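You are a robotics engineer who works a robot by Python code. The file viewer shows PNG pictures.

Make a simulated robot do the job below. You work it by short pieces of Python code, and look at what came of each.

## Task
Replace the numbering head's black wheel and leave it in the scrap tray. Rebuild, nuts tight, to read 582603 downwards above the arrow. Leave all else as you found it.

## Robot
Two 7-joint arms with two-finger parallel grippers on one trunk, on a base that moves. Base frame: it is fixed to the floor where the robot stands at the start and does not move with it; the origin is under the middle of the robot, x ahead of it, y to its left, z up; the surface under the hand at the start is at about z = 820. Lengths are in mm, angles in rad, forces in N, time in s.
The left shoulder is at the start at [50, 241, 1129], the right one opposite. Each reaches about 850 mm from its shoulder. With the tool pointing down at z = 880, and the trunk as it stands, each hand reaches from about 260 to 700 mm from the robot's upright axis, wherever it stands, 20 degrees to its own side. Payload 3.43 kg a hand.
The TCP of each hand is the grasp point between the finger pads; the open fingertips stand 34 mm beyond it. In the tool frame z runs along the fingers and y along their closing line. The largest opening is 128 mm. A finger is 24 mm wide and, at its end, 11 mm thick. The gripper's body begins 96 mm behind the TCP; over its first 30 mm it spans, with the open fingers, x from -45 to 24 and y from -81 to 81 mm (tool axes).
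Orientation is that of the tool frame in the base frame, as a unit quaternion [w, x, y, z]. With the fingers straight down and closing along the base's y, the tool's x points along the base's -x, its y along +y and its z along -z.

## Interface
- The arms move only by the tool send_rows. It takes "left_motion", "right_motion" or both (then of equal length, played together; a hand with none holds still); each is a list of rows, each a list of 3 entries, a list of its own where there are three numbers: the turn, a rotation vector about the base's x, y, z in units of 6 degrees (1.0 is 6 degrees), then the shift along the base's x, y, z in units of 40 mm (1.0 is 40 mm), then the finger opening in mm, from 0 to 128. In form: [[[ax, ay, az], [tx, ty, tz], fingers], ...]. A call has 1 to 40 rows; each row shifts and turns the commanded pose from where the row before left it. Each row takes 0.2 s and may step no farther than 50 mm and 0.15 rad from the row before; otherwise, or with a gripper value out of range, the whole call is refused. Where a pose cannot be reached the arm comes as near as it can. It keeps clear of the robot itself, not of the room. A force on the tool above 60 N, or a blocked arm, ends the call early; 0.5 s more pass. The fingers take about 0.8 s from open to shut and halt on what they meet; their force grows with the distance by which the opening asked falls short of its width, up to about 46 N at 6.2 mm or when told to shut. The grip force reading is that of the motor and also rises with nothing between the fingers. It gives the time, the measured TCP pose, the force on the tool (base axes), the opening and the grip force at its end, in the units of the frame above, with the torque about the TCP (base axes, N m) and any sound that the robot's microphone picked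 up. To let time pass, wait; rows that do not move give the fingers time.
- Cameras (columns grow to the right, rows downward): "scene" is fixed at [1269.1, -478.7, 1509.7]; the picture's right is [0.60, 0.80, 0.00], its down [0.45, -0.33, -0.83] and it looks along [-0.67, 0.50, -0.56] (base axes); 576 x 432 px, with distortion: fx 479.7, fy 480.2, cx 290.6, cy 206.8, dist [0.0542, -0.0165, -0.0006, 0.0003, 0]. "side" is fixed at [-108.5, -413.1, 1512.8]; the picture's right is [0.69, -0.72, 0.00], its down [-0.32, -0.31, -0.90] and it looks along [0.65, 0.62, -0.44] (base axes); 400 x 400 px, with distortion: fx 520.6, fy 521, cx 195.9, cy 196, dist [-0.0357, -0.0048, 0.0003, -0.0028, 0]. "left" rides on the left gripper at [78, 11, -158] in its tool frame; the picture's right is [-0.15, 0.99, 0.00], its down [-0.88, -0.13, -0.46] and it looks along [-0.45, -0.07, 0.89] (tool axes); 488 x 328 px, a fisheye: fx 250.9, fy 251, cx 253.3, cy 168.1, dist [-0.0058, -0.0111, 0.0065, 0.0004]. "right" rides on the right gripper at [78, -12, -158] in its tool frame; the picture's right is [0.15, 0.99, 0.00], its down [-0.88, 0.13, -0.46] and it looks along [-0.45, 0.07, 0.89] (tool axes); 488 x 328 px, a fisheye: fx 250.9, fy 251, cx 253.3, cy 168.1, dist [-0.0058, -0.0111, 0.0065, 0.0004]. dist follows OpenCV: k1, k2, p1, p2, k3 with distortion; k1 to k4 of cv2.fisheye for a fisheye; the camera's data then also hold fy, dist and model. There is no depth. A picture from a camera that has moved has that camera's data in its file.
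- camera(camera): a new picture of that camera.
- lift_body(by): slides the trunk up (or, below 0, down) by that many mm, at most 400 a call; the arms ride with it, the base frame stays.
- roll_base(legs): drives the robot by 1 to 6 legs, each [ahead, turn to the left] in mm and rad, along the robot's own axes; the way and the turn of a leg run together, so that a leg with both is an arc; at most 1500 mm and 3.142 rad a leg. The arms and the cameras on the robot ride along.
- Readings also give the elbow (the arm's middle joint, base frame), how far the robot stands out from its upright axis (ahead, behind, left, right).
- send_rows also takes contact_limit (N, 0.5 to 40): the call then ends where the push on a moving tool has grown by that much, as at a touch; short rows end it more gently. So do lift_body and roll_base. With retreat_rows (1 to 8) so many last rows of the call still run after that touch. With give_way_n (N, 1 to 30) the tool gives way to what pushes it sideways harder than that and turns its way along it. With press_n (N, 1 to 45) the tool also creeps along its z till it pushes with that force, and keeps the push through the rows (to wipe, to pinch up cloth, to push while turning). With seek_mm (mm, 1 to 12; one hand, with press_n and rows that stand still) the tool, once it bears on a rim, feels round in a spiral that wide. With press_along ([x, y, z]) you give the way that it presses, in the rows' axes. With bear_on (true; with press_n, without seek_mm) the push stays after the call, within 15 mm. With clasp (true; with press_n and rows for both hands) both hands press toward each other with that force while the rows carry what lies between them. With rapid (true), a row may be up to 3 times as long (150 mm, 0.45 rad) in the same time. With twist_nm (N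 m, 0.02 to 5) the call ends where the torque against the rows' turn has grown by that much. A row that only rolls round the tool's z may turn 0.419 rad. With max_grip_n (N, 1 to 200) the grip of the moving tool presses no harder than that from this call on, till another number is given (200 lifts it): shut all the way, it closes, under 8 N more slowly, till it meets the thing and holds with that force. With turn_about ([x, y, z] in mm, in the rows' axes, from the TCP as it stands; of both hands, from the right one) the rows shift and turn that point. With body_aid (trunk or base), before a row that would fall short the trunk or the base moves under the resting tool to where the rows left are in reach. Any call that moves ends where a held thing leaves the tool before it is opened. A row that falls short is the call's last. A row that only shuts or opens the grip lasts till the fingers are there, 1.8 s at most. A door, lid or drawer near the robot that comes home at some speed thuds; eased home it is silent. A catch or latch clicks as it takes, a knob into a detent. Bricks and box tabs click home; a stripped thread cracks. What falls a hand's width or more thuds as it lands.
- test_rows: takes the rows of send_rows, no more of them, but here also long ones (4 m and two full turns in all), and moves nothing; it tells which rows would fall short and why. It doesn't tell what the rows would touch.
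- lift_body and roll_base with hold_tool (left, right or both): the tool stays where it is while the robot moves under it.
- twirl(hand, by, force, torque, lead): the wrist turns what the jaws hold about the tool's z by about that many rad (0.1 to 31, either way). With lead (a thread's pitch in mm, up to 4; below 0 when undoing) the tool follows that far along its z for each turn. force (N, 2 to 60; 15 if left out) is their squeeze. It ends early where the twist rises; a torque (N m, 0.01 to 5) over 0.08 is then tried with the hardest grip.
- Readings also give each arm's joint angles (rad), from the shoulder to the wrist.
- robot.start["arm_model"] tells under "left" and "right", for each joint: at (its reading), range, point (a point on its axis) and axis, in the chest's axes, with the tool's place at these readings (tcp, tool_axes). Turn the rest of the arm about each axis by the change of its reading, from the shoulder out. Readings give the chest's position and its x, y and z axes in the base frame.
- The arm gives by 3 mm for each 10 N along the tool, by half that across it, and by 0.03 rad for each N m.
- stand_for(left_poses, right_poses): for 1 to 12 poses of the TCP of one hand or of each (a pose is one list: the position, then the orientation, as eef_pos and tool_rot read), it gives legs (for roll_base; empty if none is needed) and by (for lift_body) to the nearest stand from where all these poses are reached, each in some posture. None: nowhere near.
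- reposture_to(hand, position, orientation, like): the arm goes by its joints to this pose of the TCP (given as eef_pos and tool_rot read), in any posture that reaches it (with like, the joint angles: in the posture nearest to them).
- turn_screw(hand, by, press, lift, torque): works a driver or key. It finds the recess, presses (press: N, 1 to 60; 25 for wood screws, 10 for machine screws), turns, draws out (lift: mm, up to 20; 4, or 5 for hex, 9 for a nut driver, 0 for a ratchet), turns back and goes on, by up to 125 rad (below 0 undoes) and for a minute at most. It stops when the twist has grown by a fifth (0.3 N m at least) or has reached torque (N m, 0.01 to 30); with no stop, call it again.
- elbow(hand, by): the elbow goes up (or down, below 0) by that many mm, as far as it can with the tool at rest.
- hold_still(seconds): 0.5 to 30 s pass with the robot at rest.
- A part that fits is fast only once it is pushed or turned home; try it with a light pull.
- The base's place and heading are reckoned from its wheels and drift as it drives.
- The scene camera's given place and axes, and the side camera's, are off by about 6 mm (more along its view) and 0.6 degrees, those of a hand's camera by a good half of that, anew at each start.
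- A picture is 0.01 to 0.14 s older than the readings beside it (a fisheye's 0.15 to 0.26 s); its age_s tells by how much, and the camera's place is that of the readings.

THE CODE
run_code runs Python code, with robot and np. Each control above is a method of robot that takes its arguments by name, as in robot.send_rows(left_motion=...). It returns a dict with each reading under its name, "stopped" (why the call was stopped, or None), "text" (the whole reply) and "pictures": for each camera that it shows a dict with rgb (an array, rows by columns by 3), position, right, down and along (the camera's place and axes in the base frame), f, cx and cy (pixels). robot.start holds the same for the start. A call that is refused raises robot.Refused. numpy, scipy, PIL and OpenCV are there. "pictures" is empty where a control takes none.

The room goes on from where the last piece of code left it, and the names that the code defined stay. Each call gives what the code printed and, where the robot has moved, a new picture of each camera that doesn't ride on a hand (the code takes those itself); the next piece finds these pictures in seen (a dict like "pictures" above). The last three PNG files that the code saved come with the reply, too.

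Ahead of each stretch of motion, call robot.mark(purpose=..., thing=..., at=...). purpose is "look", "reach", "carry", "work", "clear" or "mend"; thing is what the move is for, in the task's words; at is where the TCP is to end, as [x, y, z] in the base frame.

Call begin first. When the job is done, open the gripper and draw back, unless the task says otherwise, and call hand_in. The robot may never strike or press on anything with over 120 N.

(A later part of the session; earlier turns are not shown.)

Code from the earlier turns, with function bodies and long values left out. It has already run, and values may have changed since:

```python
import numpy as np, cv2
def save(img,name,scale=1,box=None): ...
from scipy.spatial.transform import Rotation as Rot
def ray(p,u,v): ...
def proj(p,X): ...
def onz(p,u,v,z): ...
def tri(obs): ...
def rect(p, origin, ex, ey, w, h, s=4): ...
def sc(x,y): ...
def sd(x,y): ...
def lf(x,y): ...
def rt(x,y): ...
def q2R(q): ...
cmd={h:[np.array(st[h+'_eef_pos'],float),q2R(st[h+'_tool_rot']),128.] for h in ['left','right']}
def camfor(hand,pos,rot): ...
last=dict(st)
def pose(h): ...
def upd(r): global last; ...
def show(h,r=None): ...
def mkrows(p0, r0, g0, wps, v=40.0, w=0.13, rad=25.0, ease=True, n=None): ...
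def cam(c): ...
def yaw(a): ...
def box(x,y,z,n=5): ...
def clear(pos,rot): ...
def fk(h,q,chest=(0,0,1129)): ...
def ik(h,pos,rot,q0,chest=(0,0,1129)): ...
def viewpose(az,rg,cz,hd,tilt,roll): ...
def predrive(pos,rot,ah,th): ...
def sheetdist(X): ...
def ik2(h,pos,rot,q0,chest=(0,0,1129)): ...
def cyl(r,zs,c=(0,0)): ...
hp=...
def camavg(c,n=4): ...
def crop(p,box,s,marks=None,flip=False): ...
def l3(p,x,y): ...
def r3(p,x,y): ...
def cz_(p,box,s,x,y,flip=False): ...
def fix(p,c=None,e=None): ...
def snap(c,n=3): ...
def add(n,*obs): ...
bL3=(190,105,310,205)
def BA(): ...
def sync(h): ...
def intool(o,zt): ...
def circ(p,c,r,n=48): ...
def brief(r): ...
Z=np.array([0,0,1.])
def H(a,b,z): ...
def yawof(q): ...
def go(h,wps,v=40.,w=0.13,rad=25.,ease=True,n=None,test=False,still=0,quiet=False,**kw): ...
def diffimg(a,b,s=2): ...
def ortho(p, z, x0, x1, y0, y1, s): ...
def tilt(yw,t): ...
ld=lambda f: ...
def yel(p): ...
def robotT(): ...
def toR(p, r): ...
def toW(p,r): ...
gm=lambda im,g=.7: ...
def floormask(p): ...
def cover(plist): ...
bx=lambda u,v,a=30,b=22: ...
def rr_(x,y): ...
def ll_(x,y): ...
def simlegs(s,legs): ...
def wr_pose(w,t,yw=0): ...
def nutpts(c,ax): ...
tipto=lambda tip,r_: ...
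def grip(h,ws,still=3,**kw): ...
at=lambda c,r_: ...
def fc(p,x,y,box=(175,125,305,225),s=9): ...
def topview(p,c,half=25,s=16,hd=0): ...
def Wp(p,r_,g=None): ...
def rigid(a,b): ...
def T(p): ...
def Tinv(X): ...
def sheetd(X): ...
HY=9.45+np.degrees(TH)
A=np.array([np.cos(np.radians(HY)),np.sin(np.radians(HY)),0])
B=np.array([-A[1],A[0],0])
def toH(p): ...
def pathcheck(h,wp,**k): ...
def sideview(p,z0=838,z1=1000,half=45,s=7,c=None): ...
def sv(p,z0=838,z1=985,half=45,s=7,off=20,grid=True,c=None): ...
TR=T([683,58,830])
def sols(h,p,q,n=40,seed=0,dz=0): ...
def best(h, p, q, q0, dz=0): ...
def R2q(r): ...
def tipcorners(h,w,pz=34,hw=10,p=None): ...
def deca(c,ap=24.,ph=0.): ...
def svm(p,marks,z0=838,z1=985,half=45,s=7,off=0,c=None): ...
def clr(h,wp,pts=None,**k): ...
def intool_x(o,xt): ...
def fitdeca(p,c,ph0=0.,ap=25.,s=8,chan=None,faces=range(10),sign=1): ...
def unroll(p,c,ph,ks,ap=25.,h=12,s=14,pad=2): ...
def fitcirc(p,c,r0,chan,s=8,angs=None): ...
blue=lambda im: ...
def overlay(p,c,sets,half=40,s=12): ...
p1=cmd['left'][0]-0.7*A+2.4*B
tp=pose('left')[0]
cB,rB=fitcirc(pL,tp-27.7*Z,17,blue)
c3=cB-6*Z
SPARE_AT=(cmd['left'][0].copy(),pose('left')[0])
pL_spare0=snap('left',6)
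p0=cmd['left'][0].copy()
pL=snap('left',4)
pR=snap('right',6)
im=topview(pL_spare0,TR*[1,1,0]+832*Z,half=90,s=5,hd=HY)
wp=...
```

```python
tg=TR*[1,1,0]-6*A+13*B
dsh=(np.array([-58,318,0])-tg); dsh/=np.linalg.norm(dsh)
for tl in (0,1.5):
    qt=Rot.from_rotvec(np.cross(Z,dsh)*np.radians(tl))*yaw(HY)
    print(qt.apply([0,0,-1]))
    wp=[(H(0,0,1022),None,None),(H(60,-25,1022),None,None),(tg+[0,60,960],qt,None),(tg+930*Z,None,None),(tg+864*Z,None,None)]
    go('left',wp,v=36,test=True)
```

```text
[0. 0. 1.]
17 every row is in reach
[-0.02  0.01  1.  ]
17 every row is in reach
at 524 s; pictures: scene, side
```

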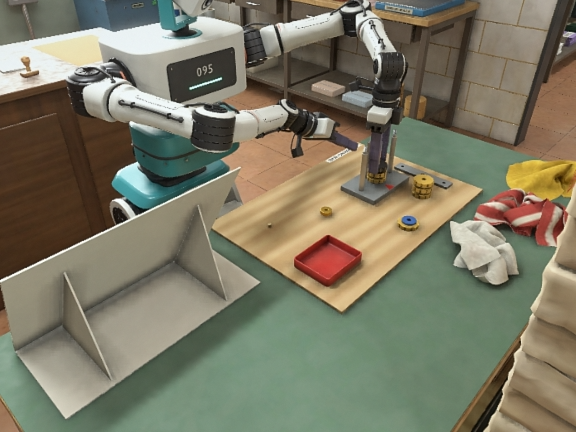

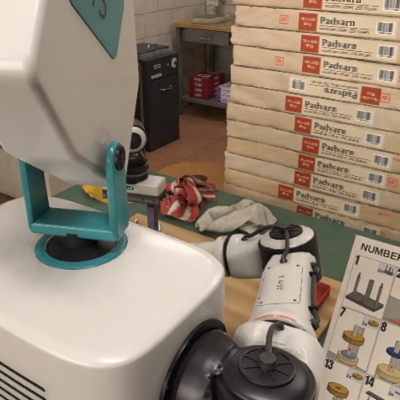

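```python
go('left',[(cmd['left'][0]+0.8*B-1.0*Z,None,56)],n=1,quiet=True)
grip('left',[50,45],still=4); print(last['left_mean force'])
BLACK_ON=(cmd['left'][0].copy(),pose('left')[0]); pL_black0=snap('left',4); pR_black0=snap('right',4)
robot.mark(purpose='carry',thing='black wheel',at=(tg+868*Z).tolist())
p0=cmd['left'][0].copy()
go('left',[(p0*[1,1,0]+1012*Z,None,None)],v=5,ease=False,contact_limit=10,still=3)
print(last['left_mean force'])
pR=snap('right',6); pL=snap('left',4); pL_black1=pL; pR_black1=pR; BLACK_HI=(cmd['left'][0].copy(),pose('left')[0])
save(sv(pR,z0=860,z1=1010,s=7,off=0),'a.png'); save(crop(pL,bL3,8),'b.png')
```

```text
left t 527.1 pos [381.4 319.2 924.4] rot [-0.11  0.11 11.93] F [0.1, 0.4, -0.6] T [0.0, 0.0, 0.01] w 49.7 gf 27.3 stop None
[0.02, 0.19, -0.01]
left t 531.5 pos [ 381.5  319.5 1013.9] rot [-0.11  0.11 11.93] F [0.4, 0.0, -2.6] T [0.04, 0.0, 0.0] w 49.7 gf 27.7 stop None
   meas-cmd [-0.15 -0.6   1.9 ]
[0.04, -0.09, -1.95]
at 532 s; pictures: scene, side, a.png, b.png
```

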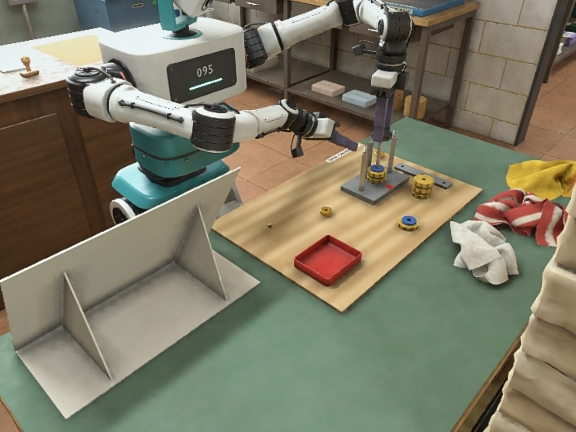

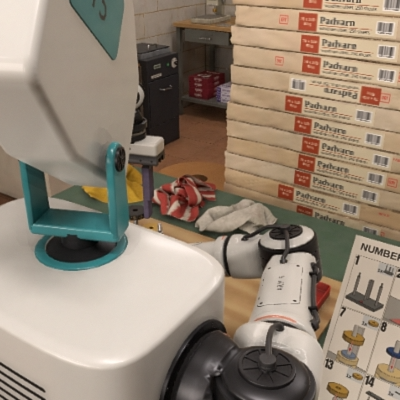

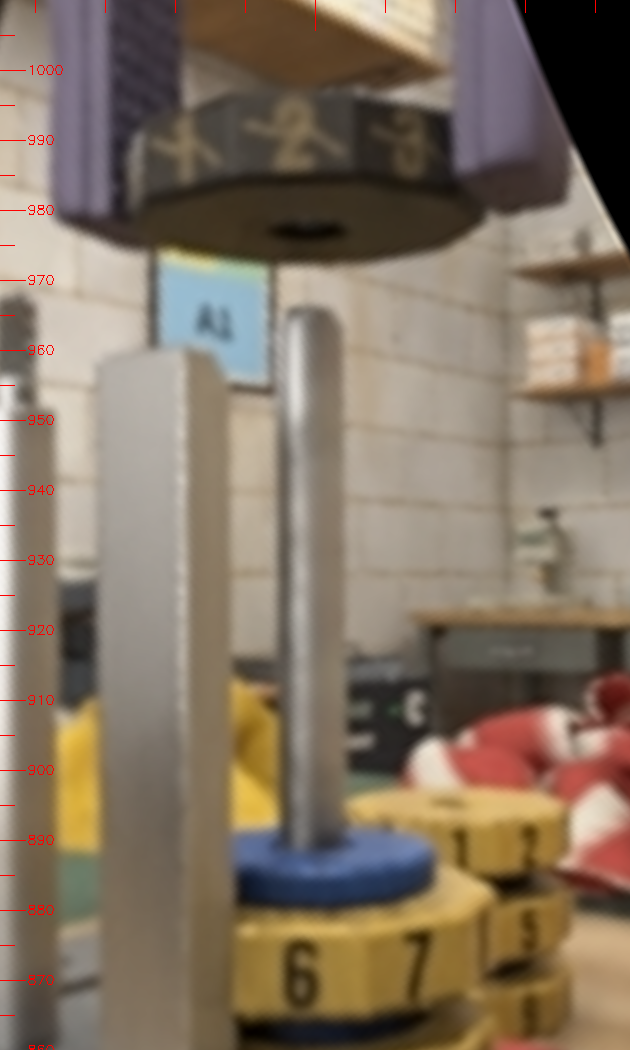

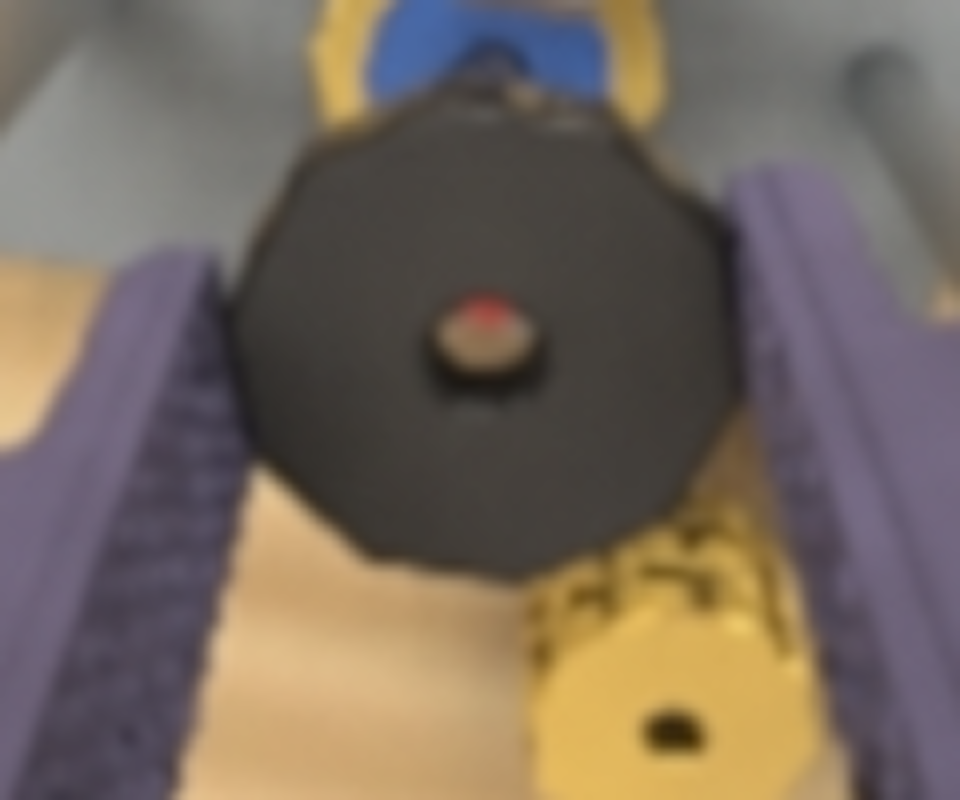

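```python
wp=[(H(8,-2,1026),None,None),(H(70,-30,1026),None,None),(tg+[0,40,950],yaw(HY),None),(tg+902*Z,None,None)]
print(clr('left',wp,v=32))
print([int(np.min([sheetd(x) for x in (p+q.apply(hp[::6]))])) for p,q in pathcheck('left',wp,v=32)[-4:]])
r=go('left',wp,v=32,test=True)
if 'every row' in r['text']:
    go('left',wp,v=32,still=2); print(last['left_joint angles'],last['chest position']); show('right')
pL=snap('left',4)
save(overlay(pL,tg+853*Z,[circ(None,pose('left')[0]*[1,1,0]+853*Z,26),tipcorners('left',58)[[0,1,3,2]]*[1,1,0]+853*Z,tipcorners('left',58)[[4,5,7,6]]*[1,1,0]+853*Z],half=80,s=6),'a.png'); save(crop(pL,(0,0,488,328),3),'b.png')
```

```text
[24, 29, 47, 62, 59, 66, 83, 106, 120, 131, 148, 167, 181, 192, 199]
[1142, 1128, 1114, 1106]
15 every row is in reach
left t 535.0 pos [447.9 -16.7 901.4] rot [-0.11 -0.11 -6.31] F [0.0, -0.4, -2.3] T [0.02, 0.01, 0.03] w 49.7 gf 28.2 stop None
   meas-cmd [-1.66 -0.26 -0.6 ]
[1.658, -0.279, -1.854, 0.445, 1.885, -1.515, 0.688] [-128.2, 78.7, 1128.5]
right t 535.0 pos [249.6 374.9 897. ] rot [ 20.46 -60.2   79.21] F [0.5, 0.2, 0.2] T [-0.03, 0.02, -0.01] w 0.0 gf 35.8 stop None
at 535 s; pictures: scene, side, a.png, b.png
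```

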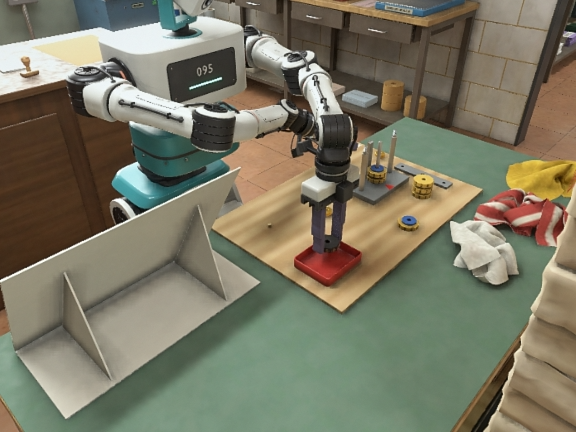

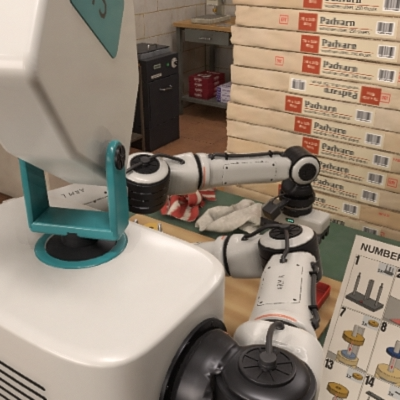

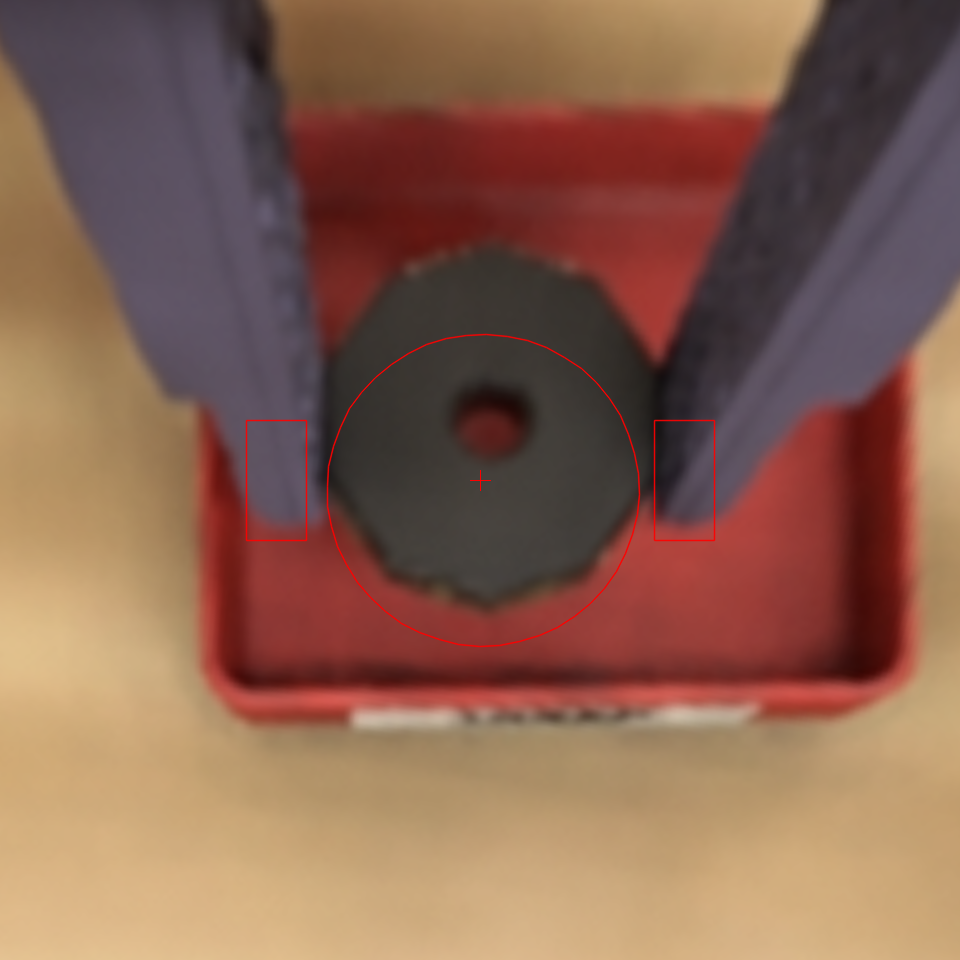

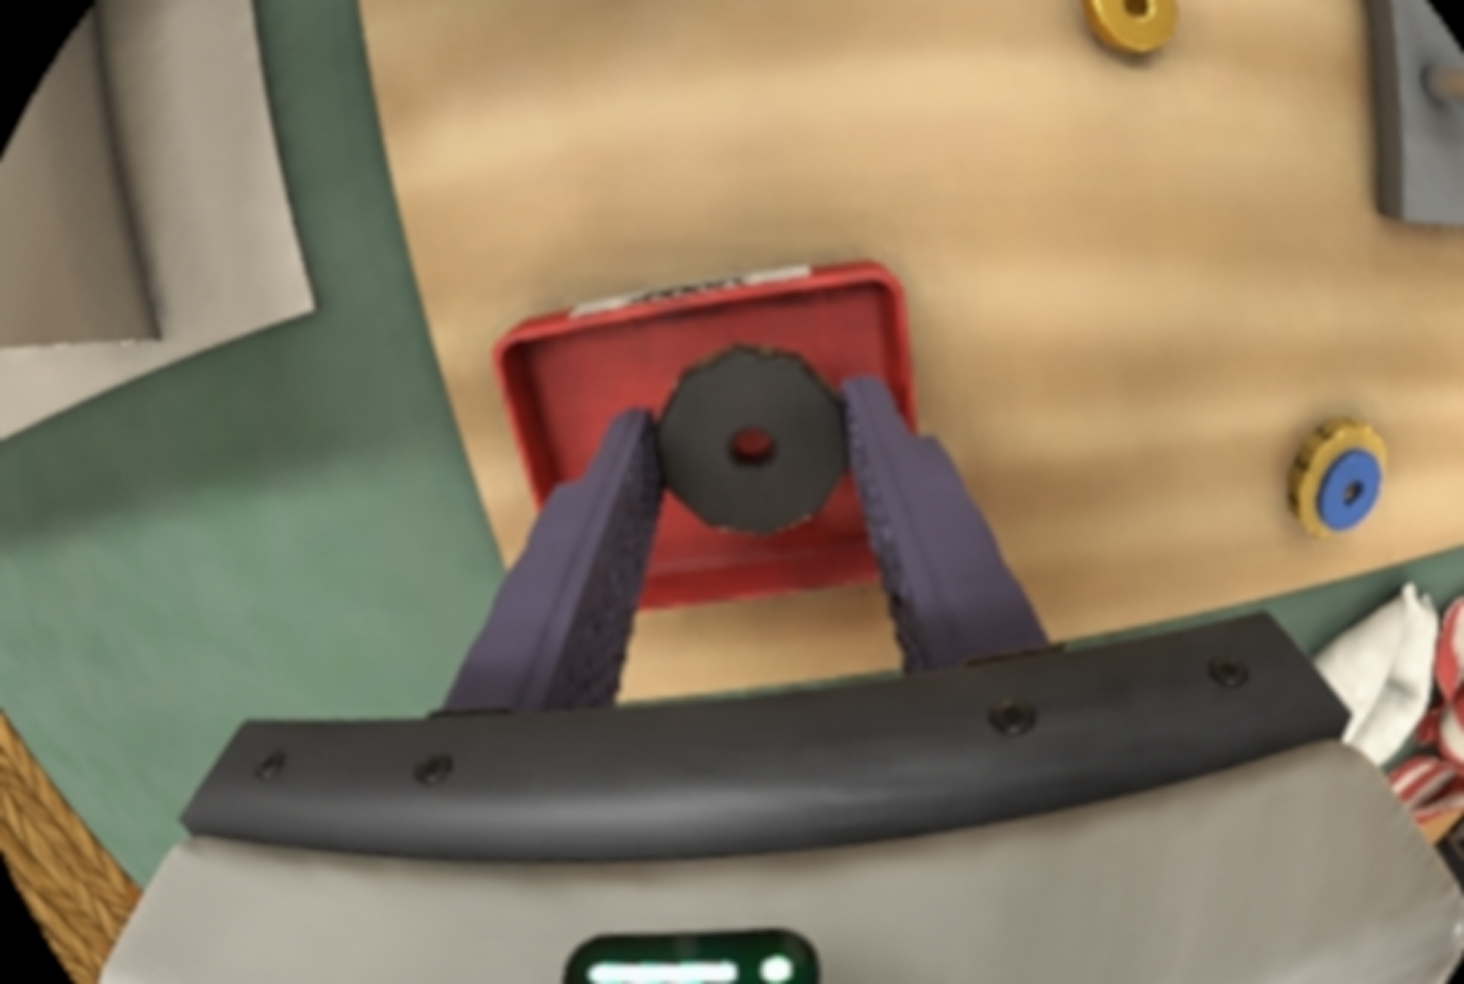

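```python
tg2=tg+1.0*A-2.5*B
wp=[(tg2+890*Z,None,None),(tg2+862*Z,None,None)]
r=go('left',wp,v=4,ease=False,test=True)
if 'every row' in r['text']:
    go('left',wp,v=4,ease=False,contact_limit=3.5)
    print(last['left_joint angles'],last['chest position'])
    if last['stopped'] and pose('left')[0][2]<872:
        robot.mark(purpose='clear',thing='black wheel',at=(tg2+910*Z).tolist())
        grip('left',[52,56],still=2)
pL=snap('left',4); save(crop(pL,(0,0,488,328),3),'b.png')
```

```text
11 every row is in reach
left t 537.8 pos [449.6 -18.9 868.7] rot [-0.23  0.   -6.31] F [-0.5, -1.4, -1.9] T [-0.05, 0.01, -0.02] w 49.7 gf 27.6 stop stopped in row 11 (left hand): the force on the tool changed by as much as was asked; the commanded pose now lies on the row's line, as far along as the tool got
   meas-cmd [-0.69  0.13 -0.05]
[1.588, -0.304, -1.855, 0.396, 1.847, -1.473, 0.667] [-128.2, 78.6, 1128.4]
left t 538.7 pos [449.8 -18.8 868.7] rot [-0.23 -0.11 -6.31] F [0.1, -0.6, 0.5] T [0.05, 0.01, -0.02] w 55.4 gf 0.2 stop None
at 539 s; pictures: scene, side, b.png
```

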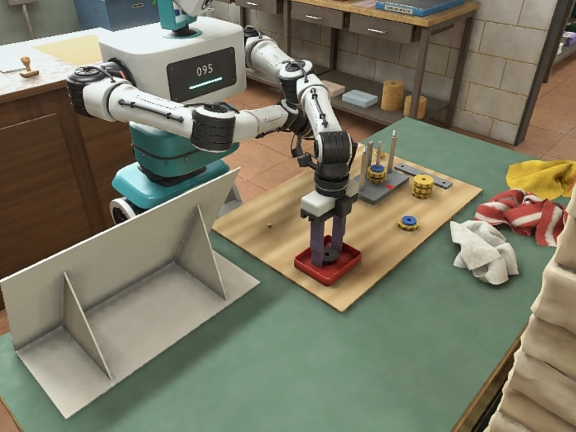

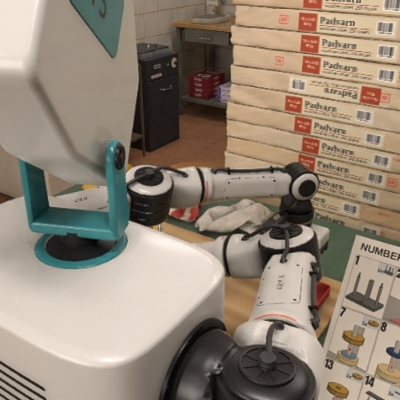

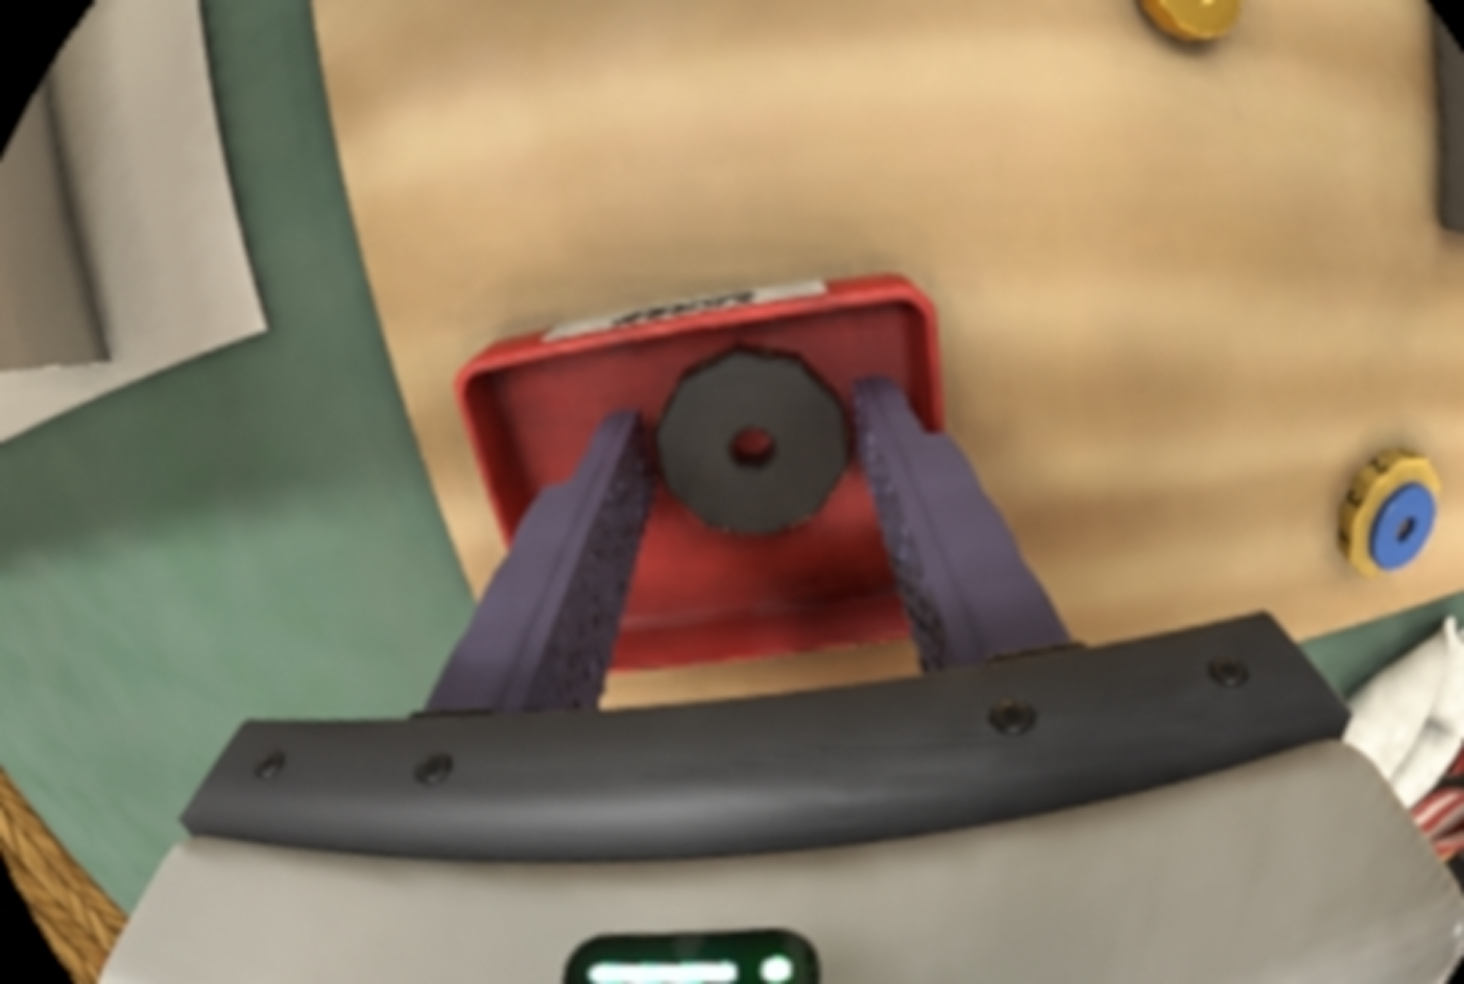

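```python
ps=SPARE_AT[0]*[1,1,0]-0.8*A
robot.mark(purpose='reach',thing='spare wheel',at=(ps+865*Z).tolist())
p0=cmd['left'][0].copy()
wp=[(p0*[1,1,0]+912*Z,None,56),((p0+ps)*[.5,.5,0]+922*Z,None,62),(ps+912*Z,yaw(HY+13.5),62),(ps+865.5*Z,None,62)]
print(clr('left',wp,v=30,rad=18))
r=go('left',wp,v=30,rad=18,test=True)
if 'every row' in r['text']:
    go('left',wp,v=30,rad=18,still=3)
pL=snap('left',6); tp=pose('left')[0]
cB,rB=fitcirc(pL,tp*[1,1,0]+846.8*Z,17,blue); cW,phW,apW=fitdeca(pL,tp*[1,1,0]+840.8*Z,-4.5,chan=lambda im: im[...,1]+im[...,0]-2*im[...,2])
print('spacer',toH(cB),rB,'wheel',toH(cW),phW,apW,'tcp',toH(tp))
save(overlay(pL,cW,[deca(cW,apW,phW),circ(None,cB,rB)]),'a.png'); save(crop(pL,bL3,8),'b.png'); save(crop(pL_black1,bL3,8),'c.png')
```

```text
[199, 200, 186, 167, 150, 138, 129, 122, 122, 113, 101, 88, 82]
13 every row is in reach
left t 542.0 pos [532.5 207.4 865.3] rot [-0.11  0.23  7.22] F [-0.1, 0.7, 0.4] T [0.02, -0.01, 0.0] w 61.6 gf 0.1 stop None
   meas-cmd [-2.17 -1.6  -0.2 ]
spacer [163.58 -95.37 846.8 ] 17.81457783110846 wheel [163.03 -95.07 840.8 ] -4.054294873051617 24.952132960846832 tcp [162.45 -94.77 865.3 ]
at 542 s; pictures: scene, side, a.png, b.png, c.png
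```

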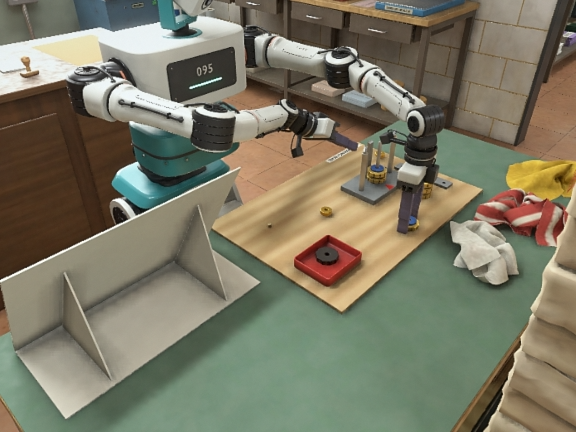

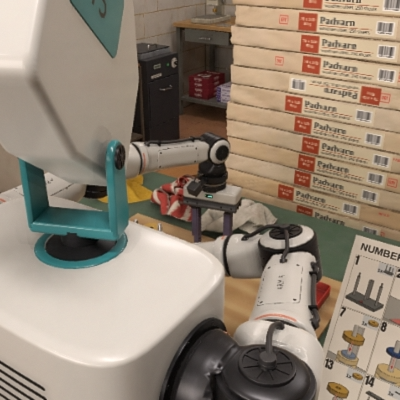

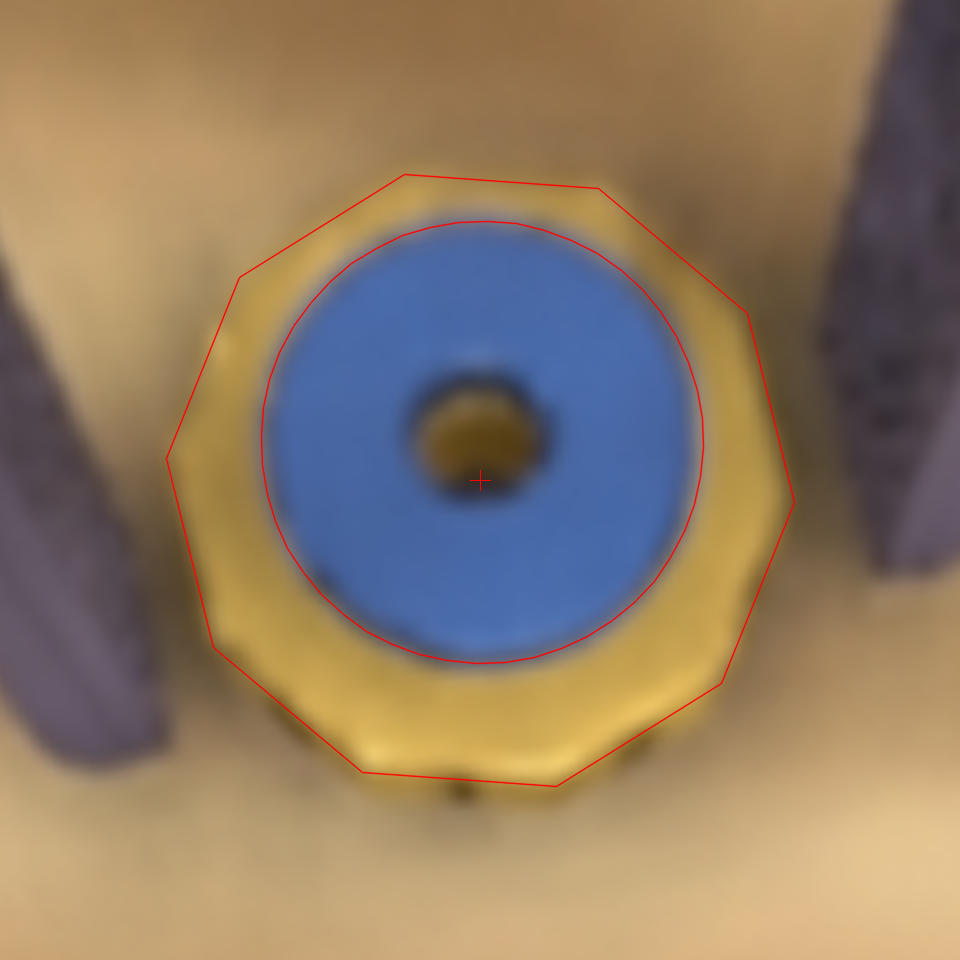

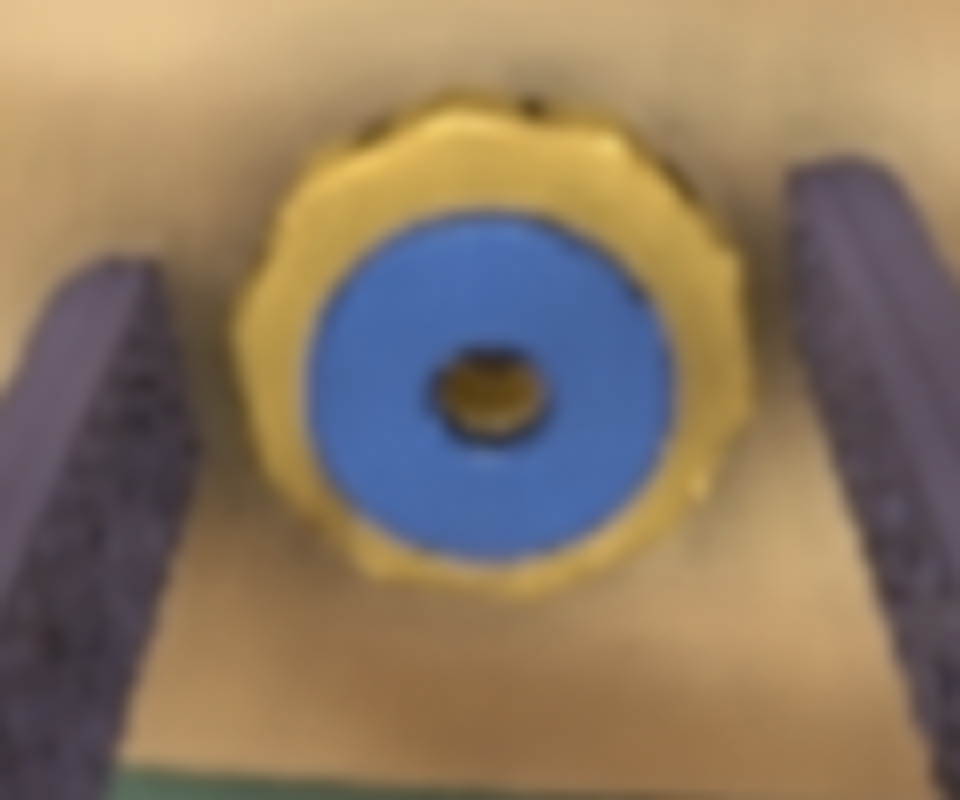

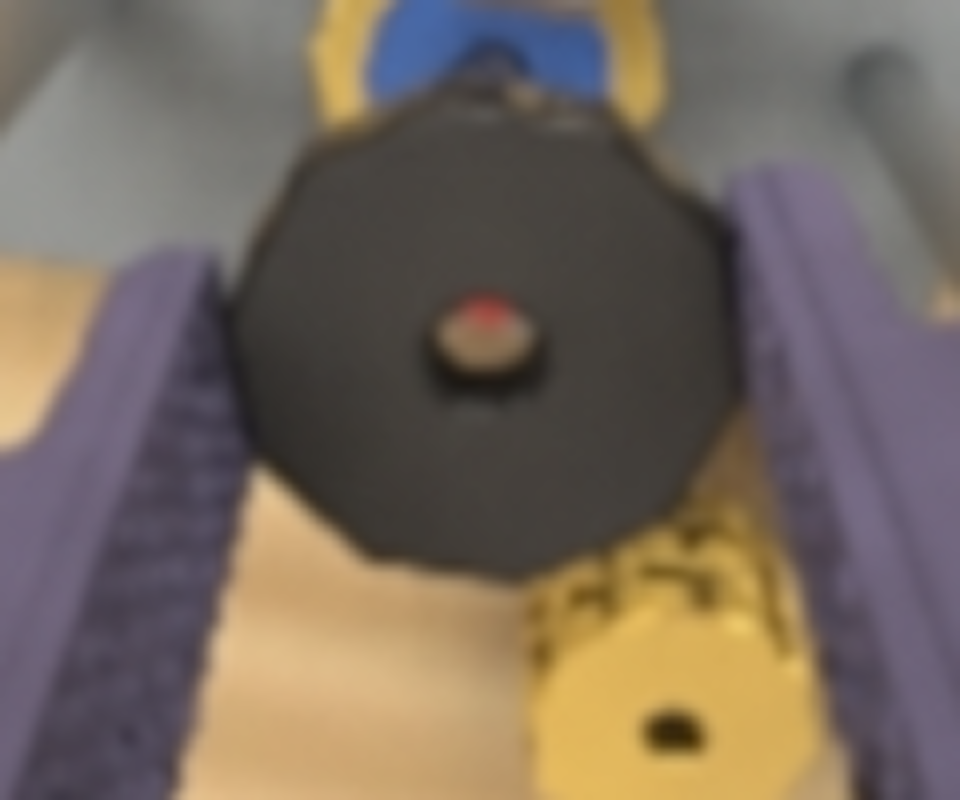

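```python
fw=np.array([np.cos(np.radians(HY+13.5)),np.sin(np.radians(HY+13.5)),0])
go('left',[(cmd['left'][0]+1.2*fw,None,56)],n=1,quiet=True)
grip('left',[50,44.5],still=4); print(last['left_mean force'])
robot.mark(purpose='carry',thing='spare wheel',at=H(0,0,925).tolist())
p0=cmd['left'][0].copy(); hi=BLACK_HI[0]*[1,1,0]
go('left',[(p0+8*Z,None,None)],v=4,ease=False)
if not last['stopped'] and last['left_grip_width']>48:
    wp=[(p0*[1,1,0]+930*Z,None,None),(H(110,-50,1022),None,None),(H(50,-15,1026),None,None),(hi+1026*Z,yaw(HY+18),None),(hi+1010*Z,None,None)]
    print(clr('left',wp,v=22))
    go('left',wp,v=22,still=3); print(last['left_mean force'])
pL=snap('left',6); pR=snap('right',8)
save(np.hstack([sv(pR,z0=935,z1=1015,s=8,off=0,half=40),sv(pR_black1,z0=935,z1=1015,s=8,off=0,half=40)]),'a.png')
save(crop(pL,(170,60,330,205),7),'b.png'); save(crop(pL_black1,(170,60,330,205),7),'c.png')
```

```text
left t 544.8 pos [535.  209.3 867. ] rot [-0.11  0.11  7.34] F [0.6, -0.1, -0.2] T [0.01, 0.04, 0.0] w 49.5 gf 39.6 stop None
[-0.16, -0.03, -0.01]
left t 545.7 pos [534.8 209.  872.9] rot [-0.11  0.23  7.34] F [0.7, -0.2, -1.7] T [0.0, -0.02, 0.01] w 49.5 gf 40.0 stop None
   meas-cmd [-1.06 -0.16 -0.6 ]
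[91, 101, 114, 125, 133, 123, 113, 105, 94, 78, 60, 43, 31, 27, 20, 11]
left t 549.6 pos [ 381.9  319.  1010. ] rot [-0.11  0.23 11.71] F [0.6, -0.2, -2.2] T [0.0, 0.02, -0.02] w 49.5 gf 39.6 stop None
   meas-cmd [ 0.25 -1.1   0.  ]
[0.19, 0.28, -2.27]
at 550 s; pictures: scene, side, a.png, b.png, c.png
```

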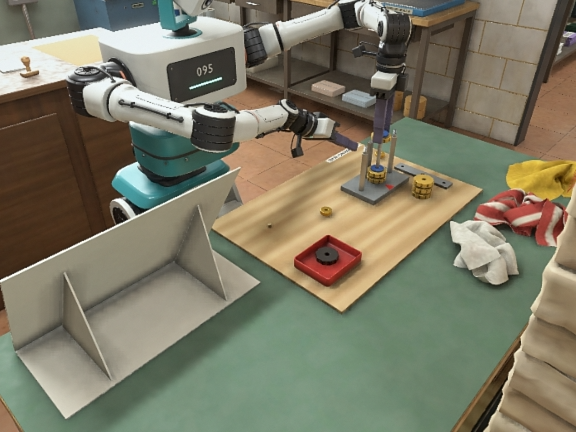

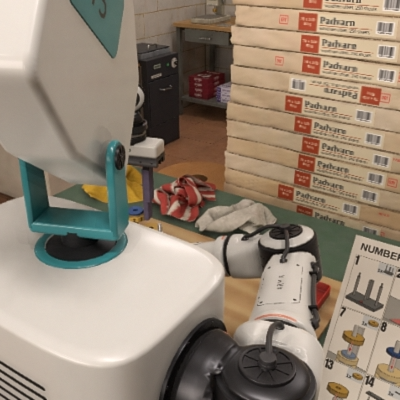

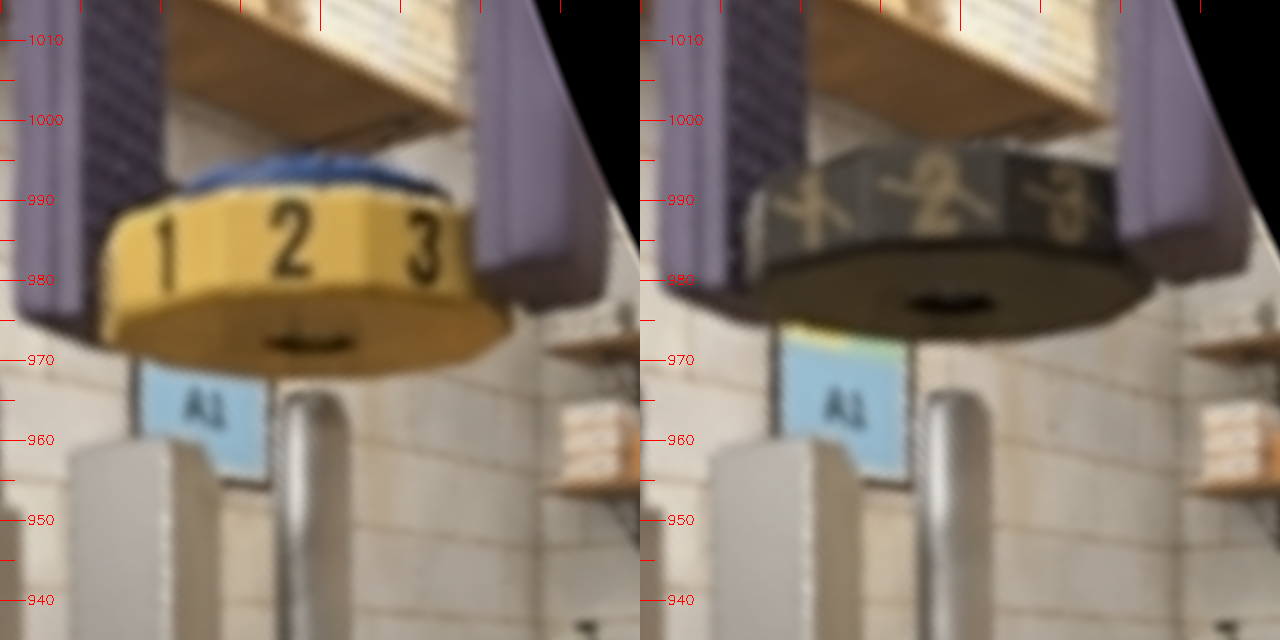

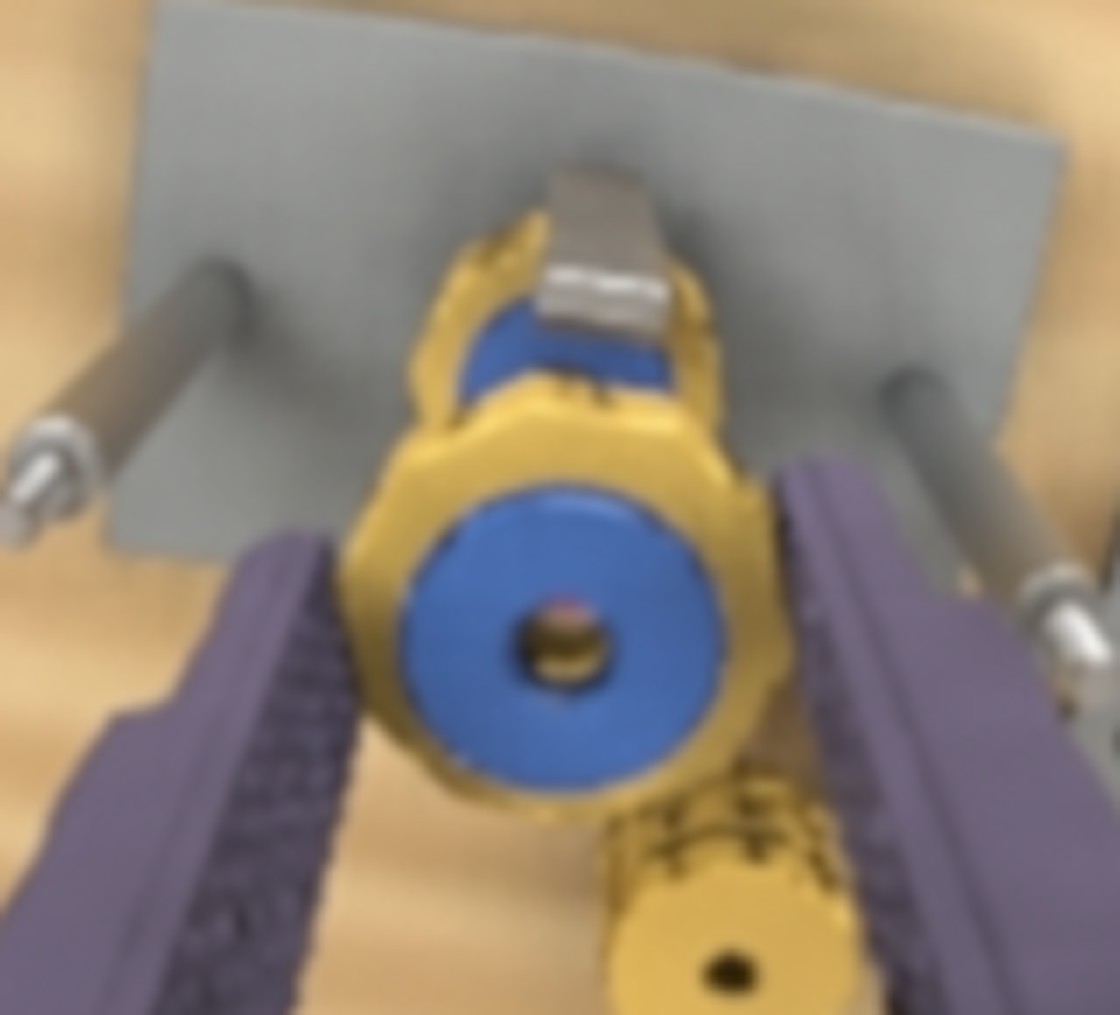

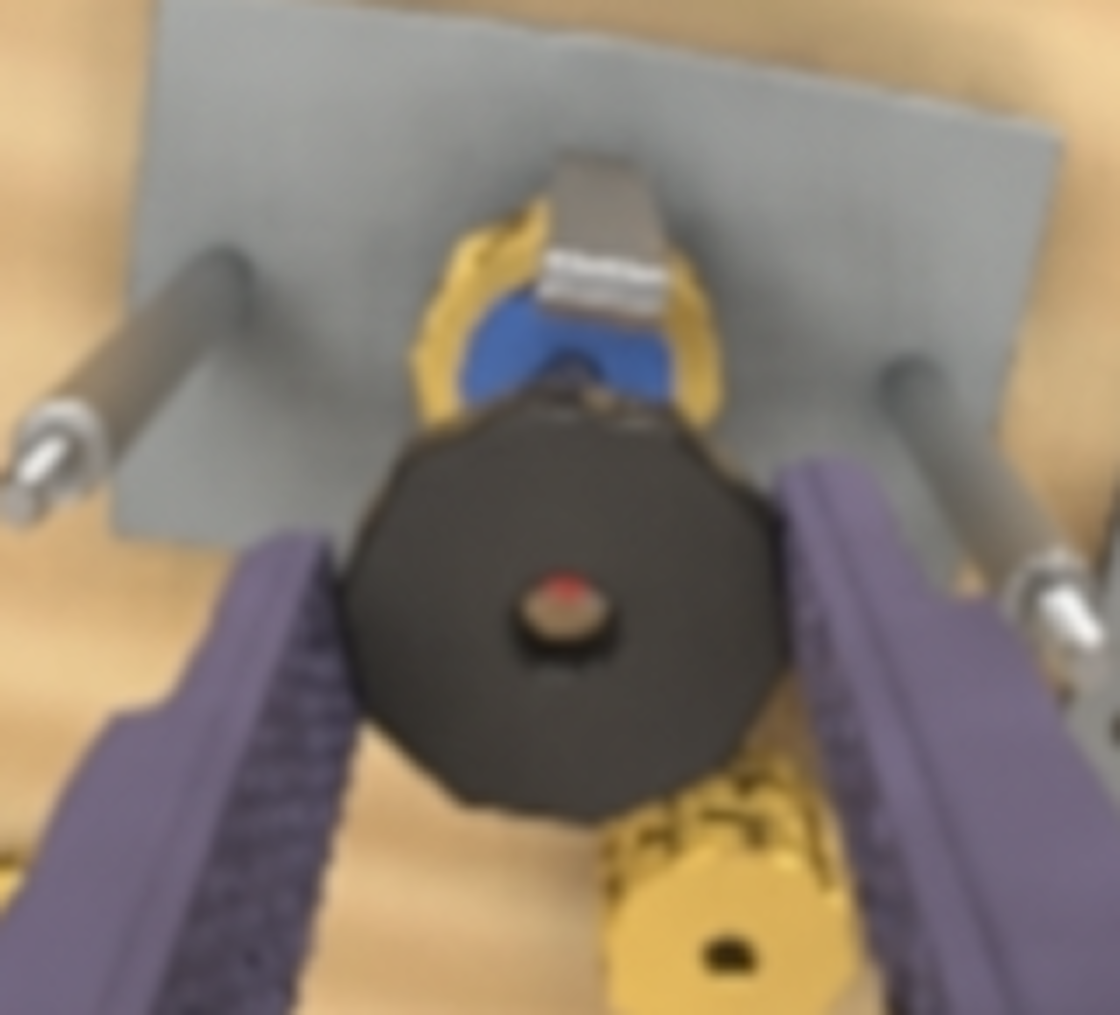

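```python
p1=cmd['left'][0]+1.2*A-0.2*B
go('left',[(p1-3*Z,None,None),(p1*[1,1,0]+978*Z,None,None)],v=2.5,rad=1,ease=False,contact_limit=4,still=2)
print(last['left_mean force'])
pL=snap('left',6); pR=snap('right',8)
save(sv(pR,z0=865,z1=1000,s=8,off=0,half=40),'a.png')
save(crop(pL,(170,60,330,205),7),'b.png')
```

```text
left t 552.8 pos [381.7 318.3 977.9] rot [-0.11  0.23 11.71] F [0.0, -0.4, -1.4] T [-0.02, 0.01, 0.03] w 49.5 gf 40.0 stop None
   meas-cmd [-1.13 -1.48 -0.1 ]
[-0.54, -0.04, -1.38]
at 553 s; pictures: scene, side, a.png, b.png
```

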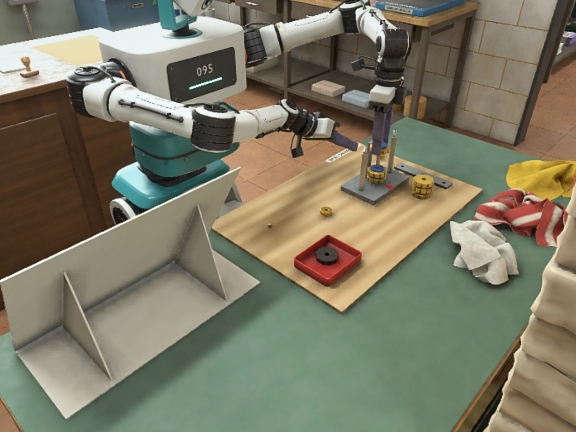

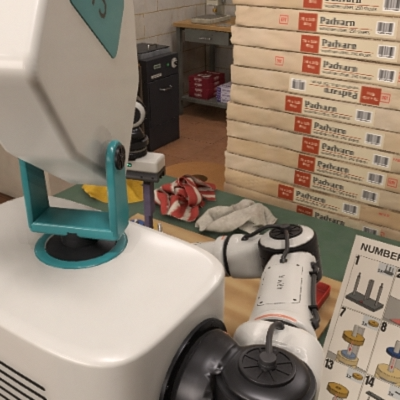

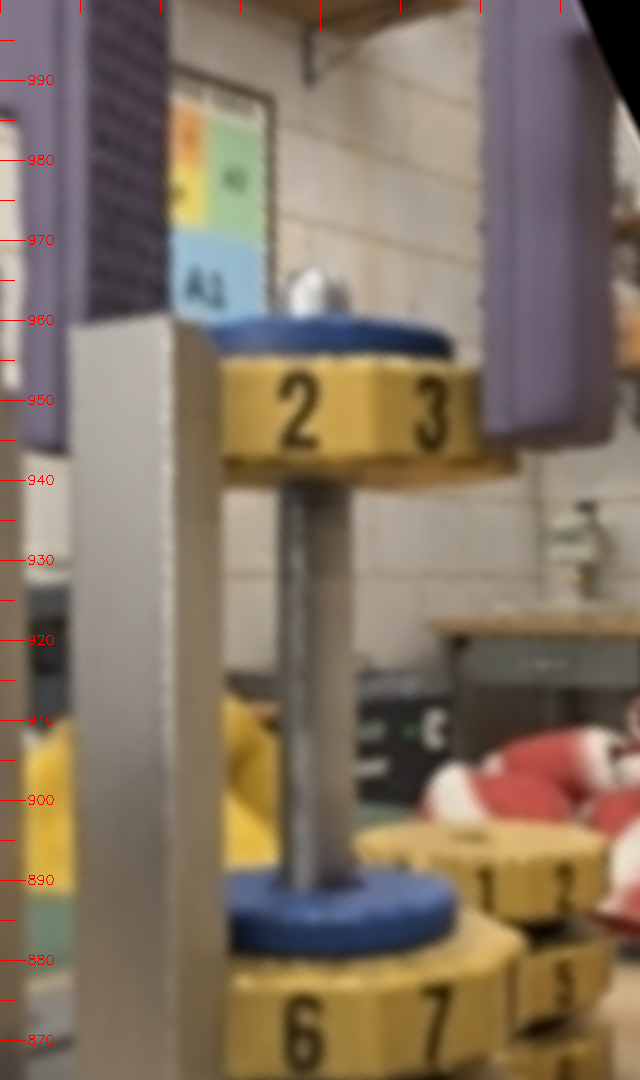

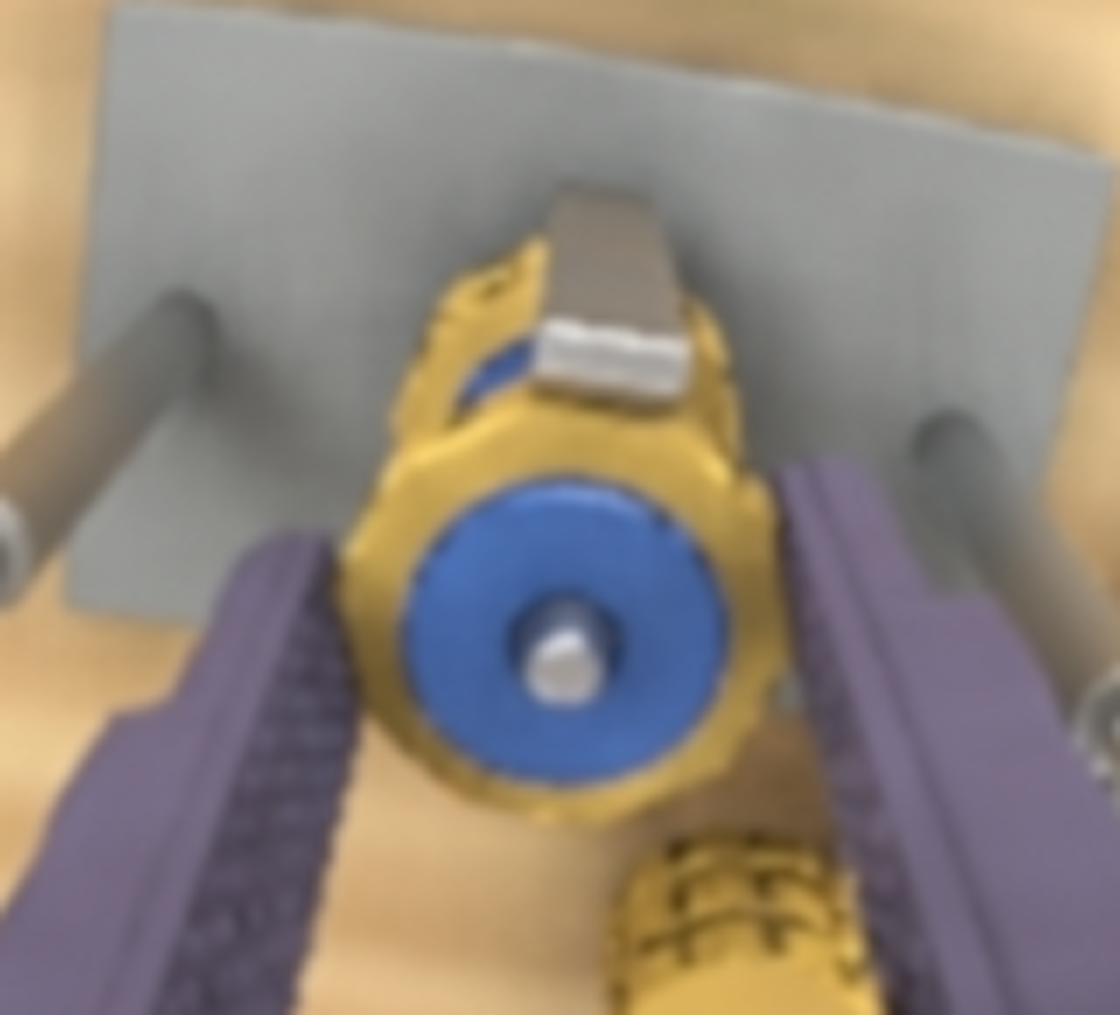

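```python
p1=cmd['left'][0]-0.4*A
go('left',[(p1*[1,1,0]+934*Z,None,None)],v=5,ease=False,contact_limit=5)
if not last['stopped']:
    go('left',[(p1*[1,1,0]+922*Z,None,None)],v=2,ease=False,contact_limit=4)
if last['stopped'] and pose('left')[0][2]<929.5:
    robot.mark(purpose='clear',thing='spare wheel',at=H(0,0,1025).tolist())
    grip('left',[54,61],still=2)
pL=snap('left',6); pR=snap('right',8)
save(sv(pR,z0=840,z1=960,s=9,off=20,half=40),'a.png')
```

```text
left t 555.1 pos [380.8 319.2 933.1] rot [-0.11  0.23 11.71] F [0.1, 0.5, -1.5] T [-0.03, -0.01, 0.0] w 49.5 gf 39.2 stop None
   meas-cmd [-1.63 -0.62 -0.9 ]
left t 556.6 pos [381.5 319.2 926.4] rot [-0.11  0.23 11.71] F [-0.6, -0.6, -1.7] T [-0.02, 0.06, -0.02] w 49.5 gf 39.3 stop stopped in row 5 (left hand): the force on the tool changed by as much as was asked; the commanded pose now lies on the row's line, as far along as the tool got
   meas-cmd [-0.93 -0.62 -0.02]
left t 558.5 pos [381.7 319.3 926.6] rot [-0.11  0.23 11.71] F [0.1, -0.8, -0.6] T [0.01, -0.02, 0.02] w 60.6 gf 0.1 stop None
at 558 s; pictures: scene, side, a.png
```

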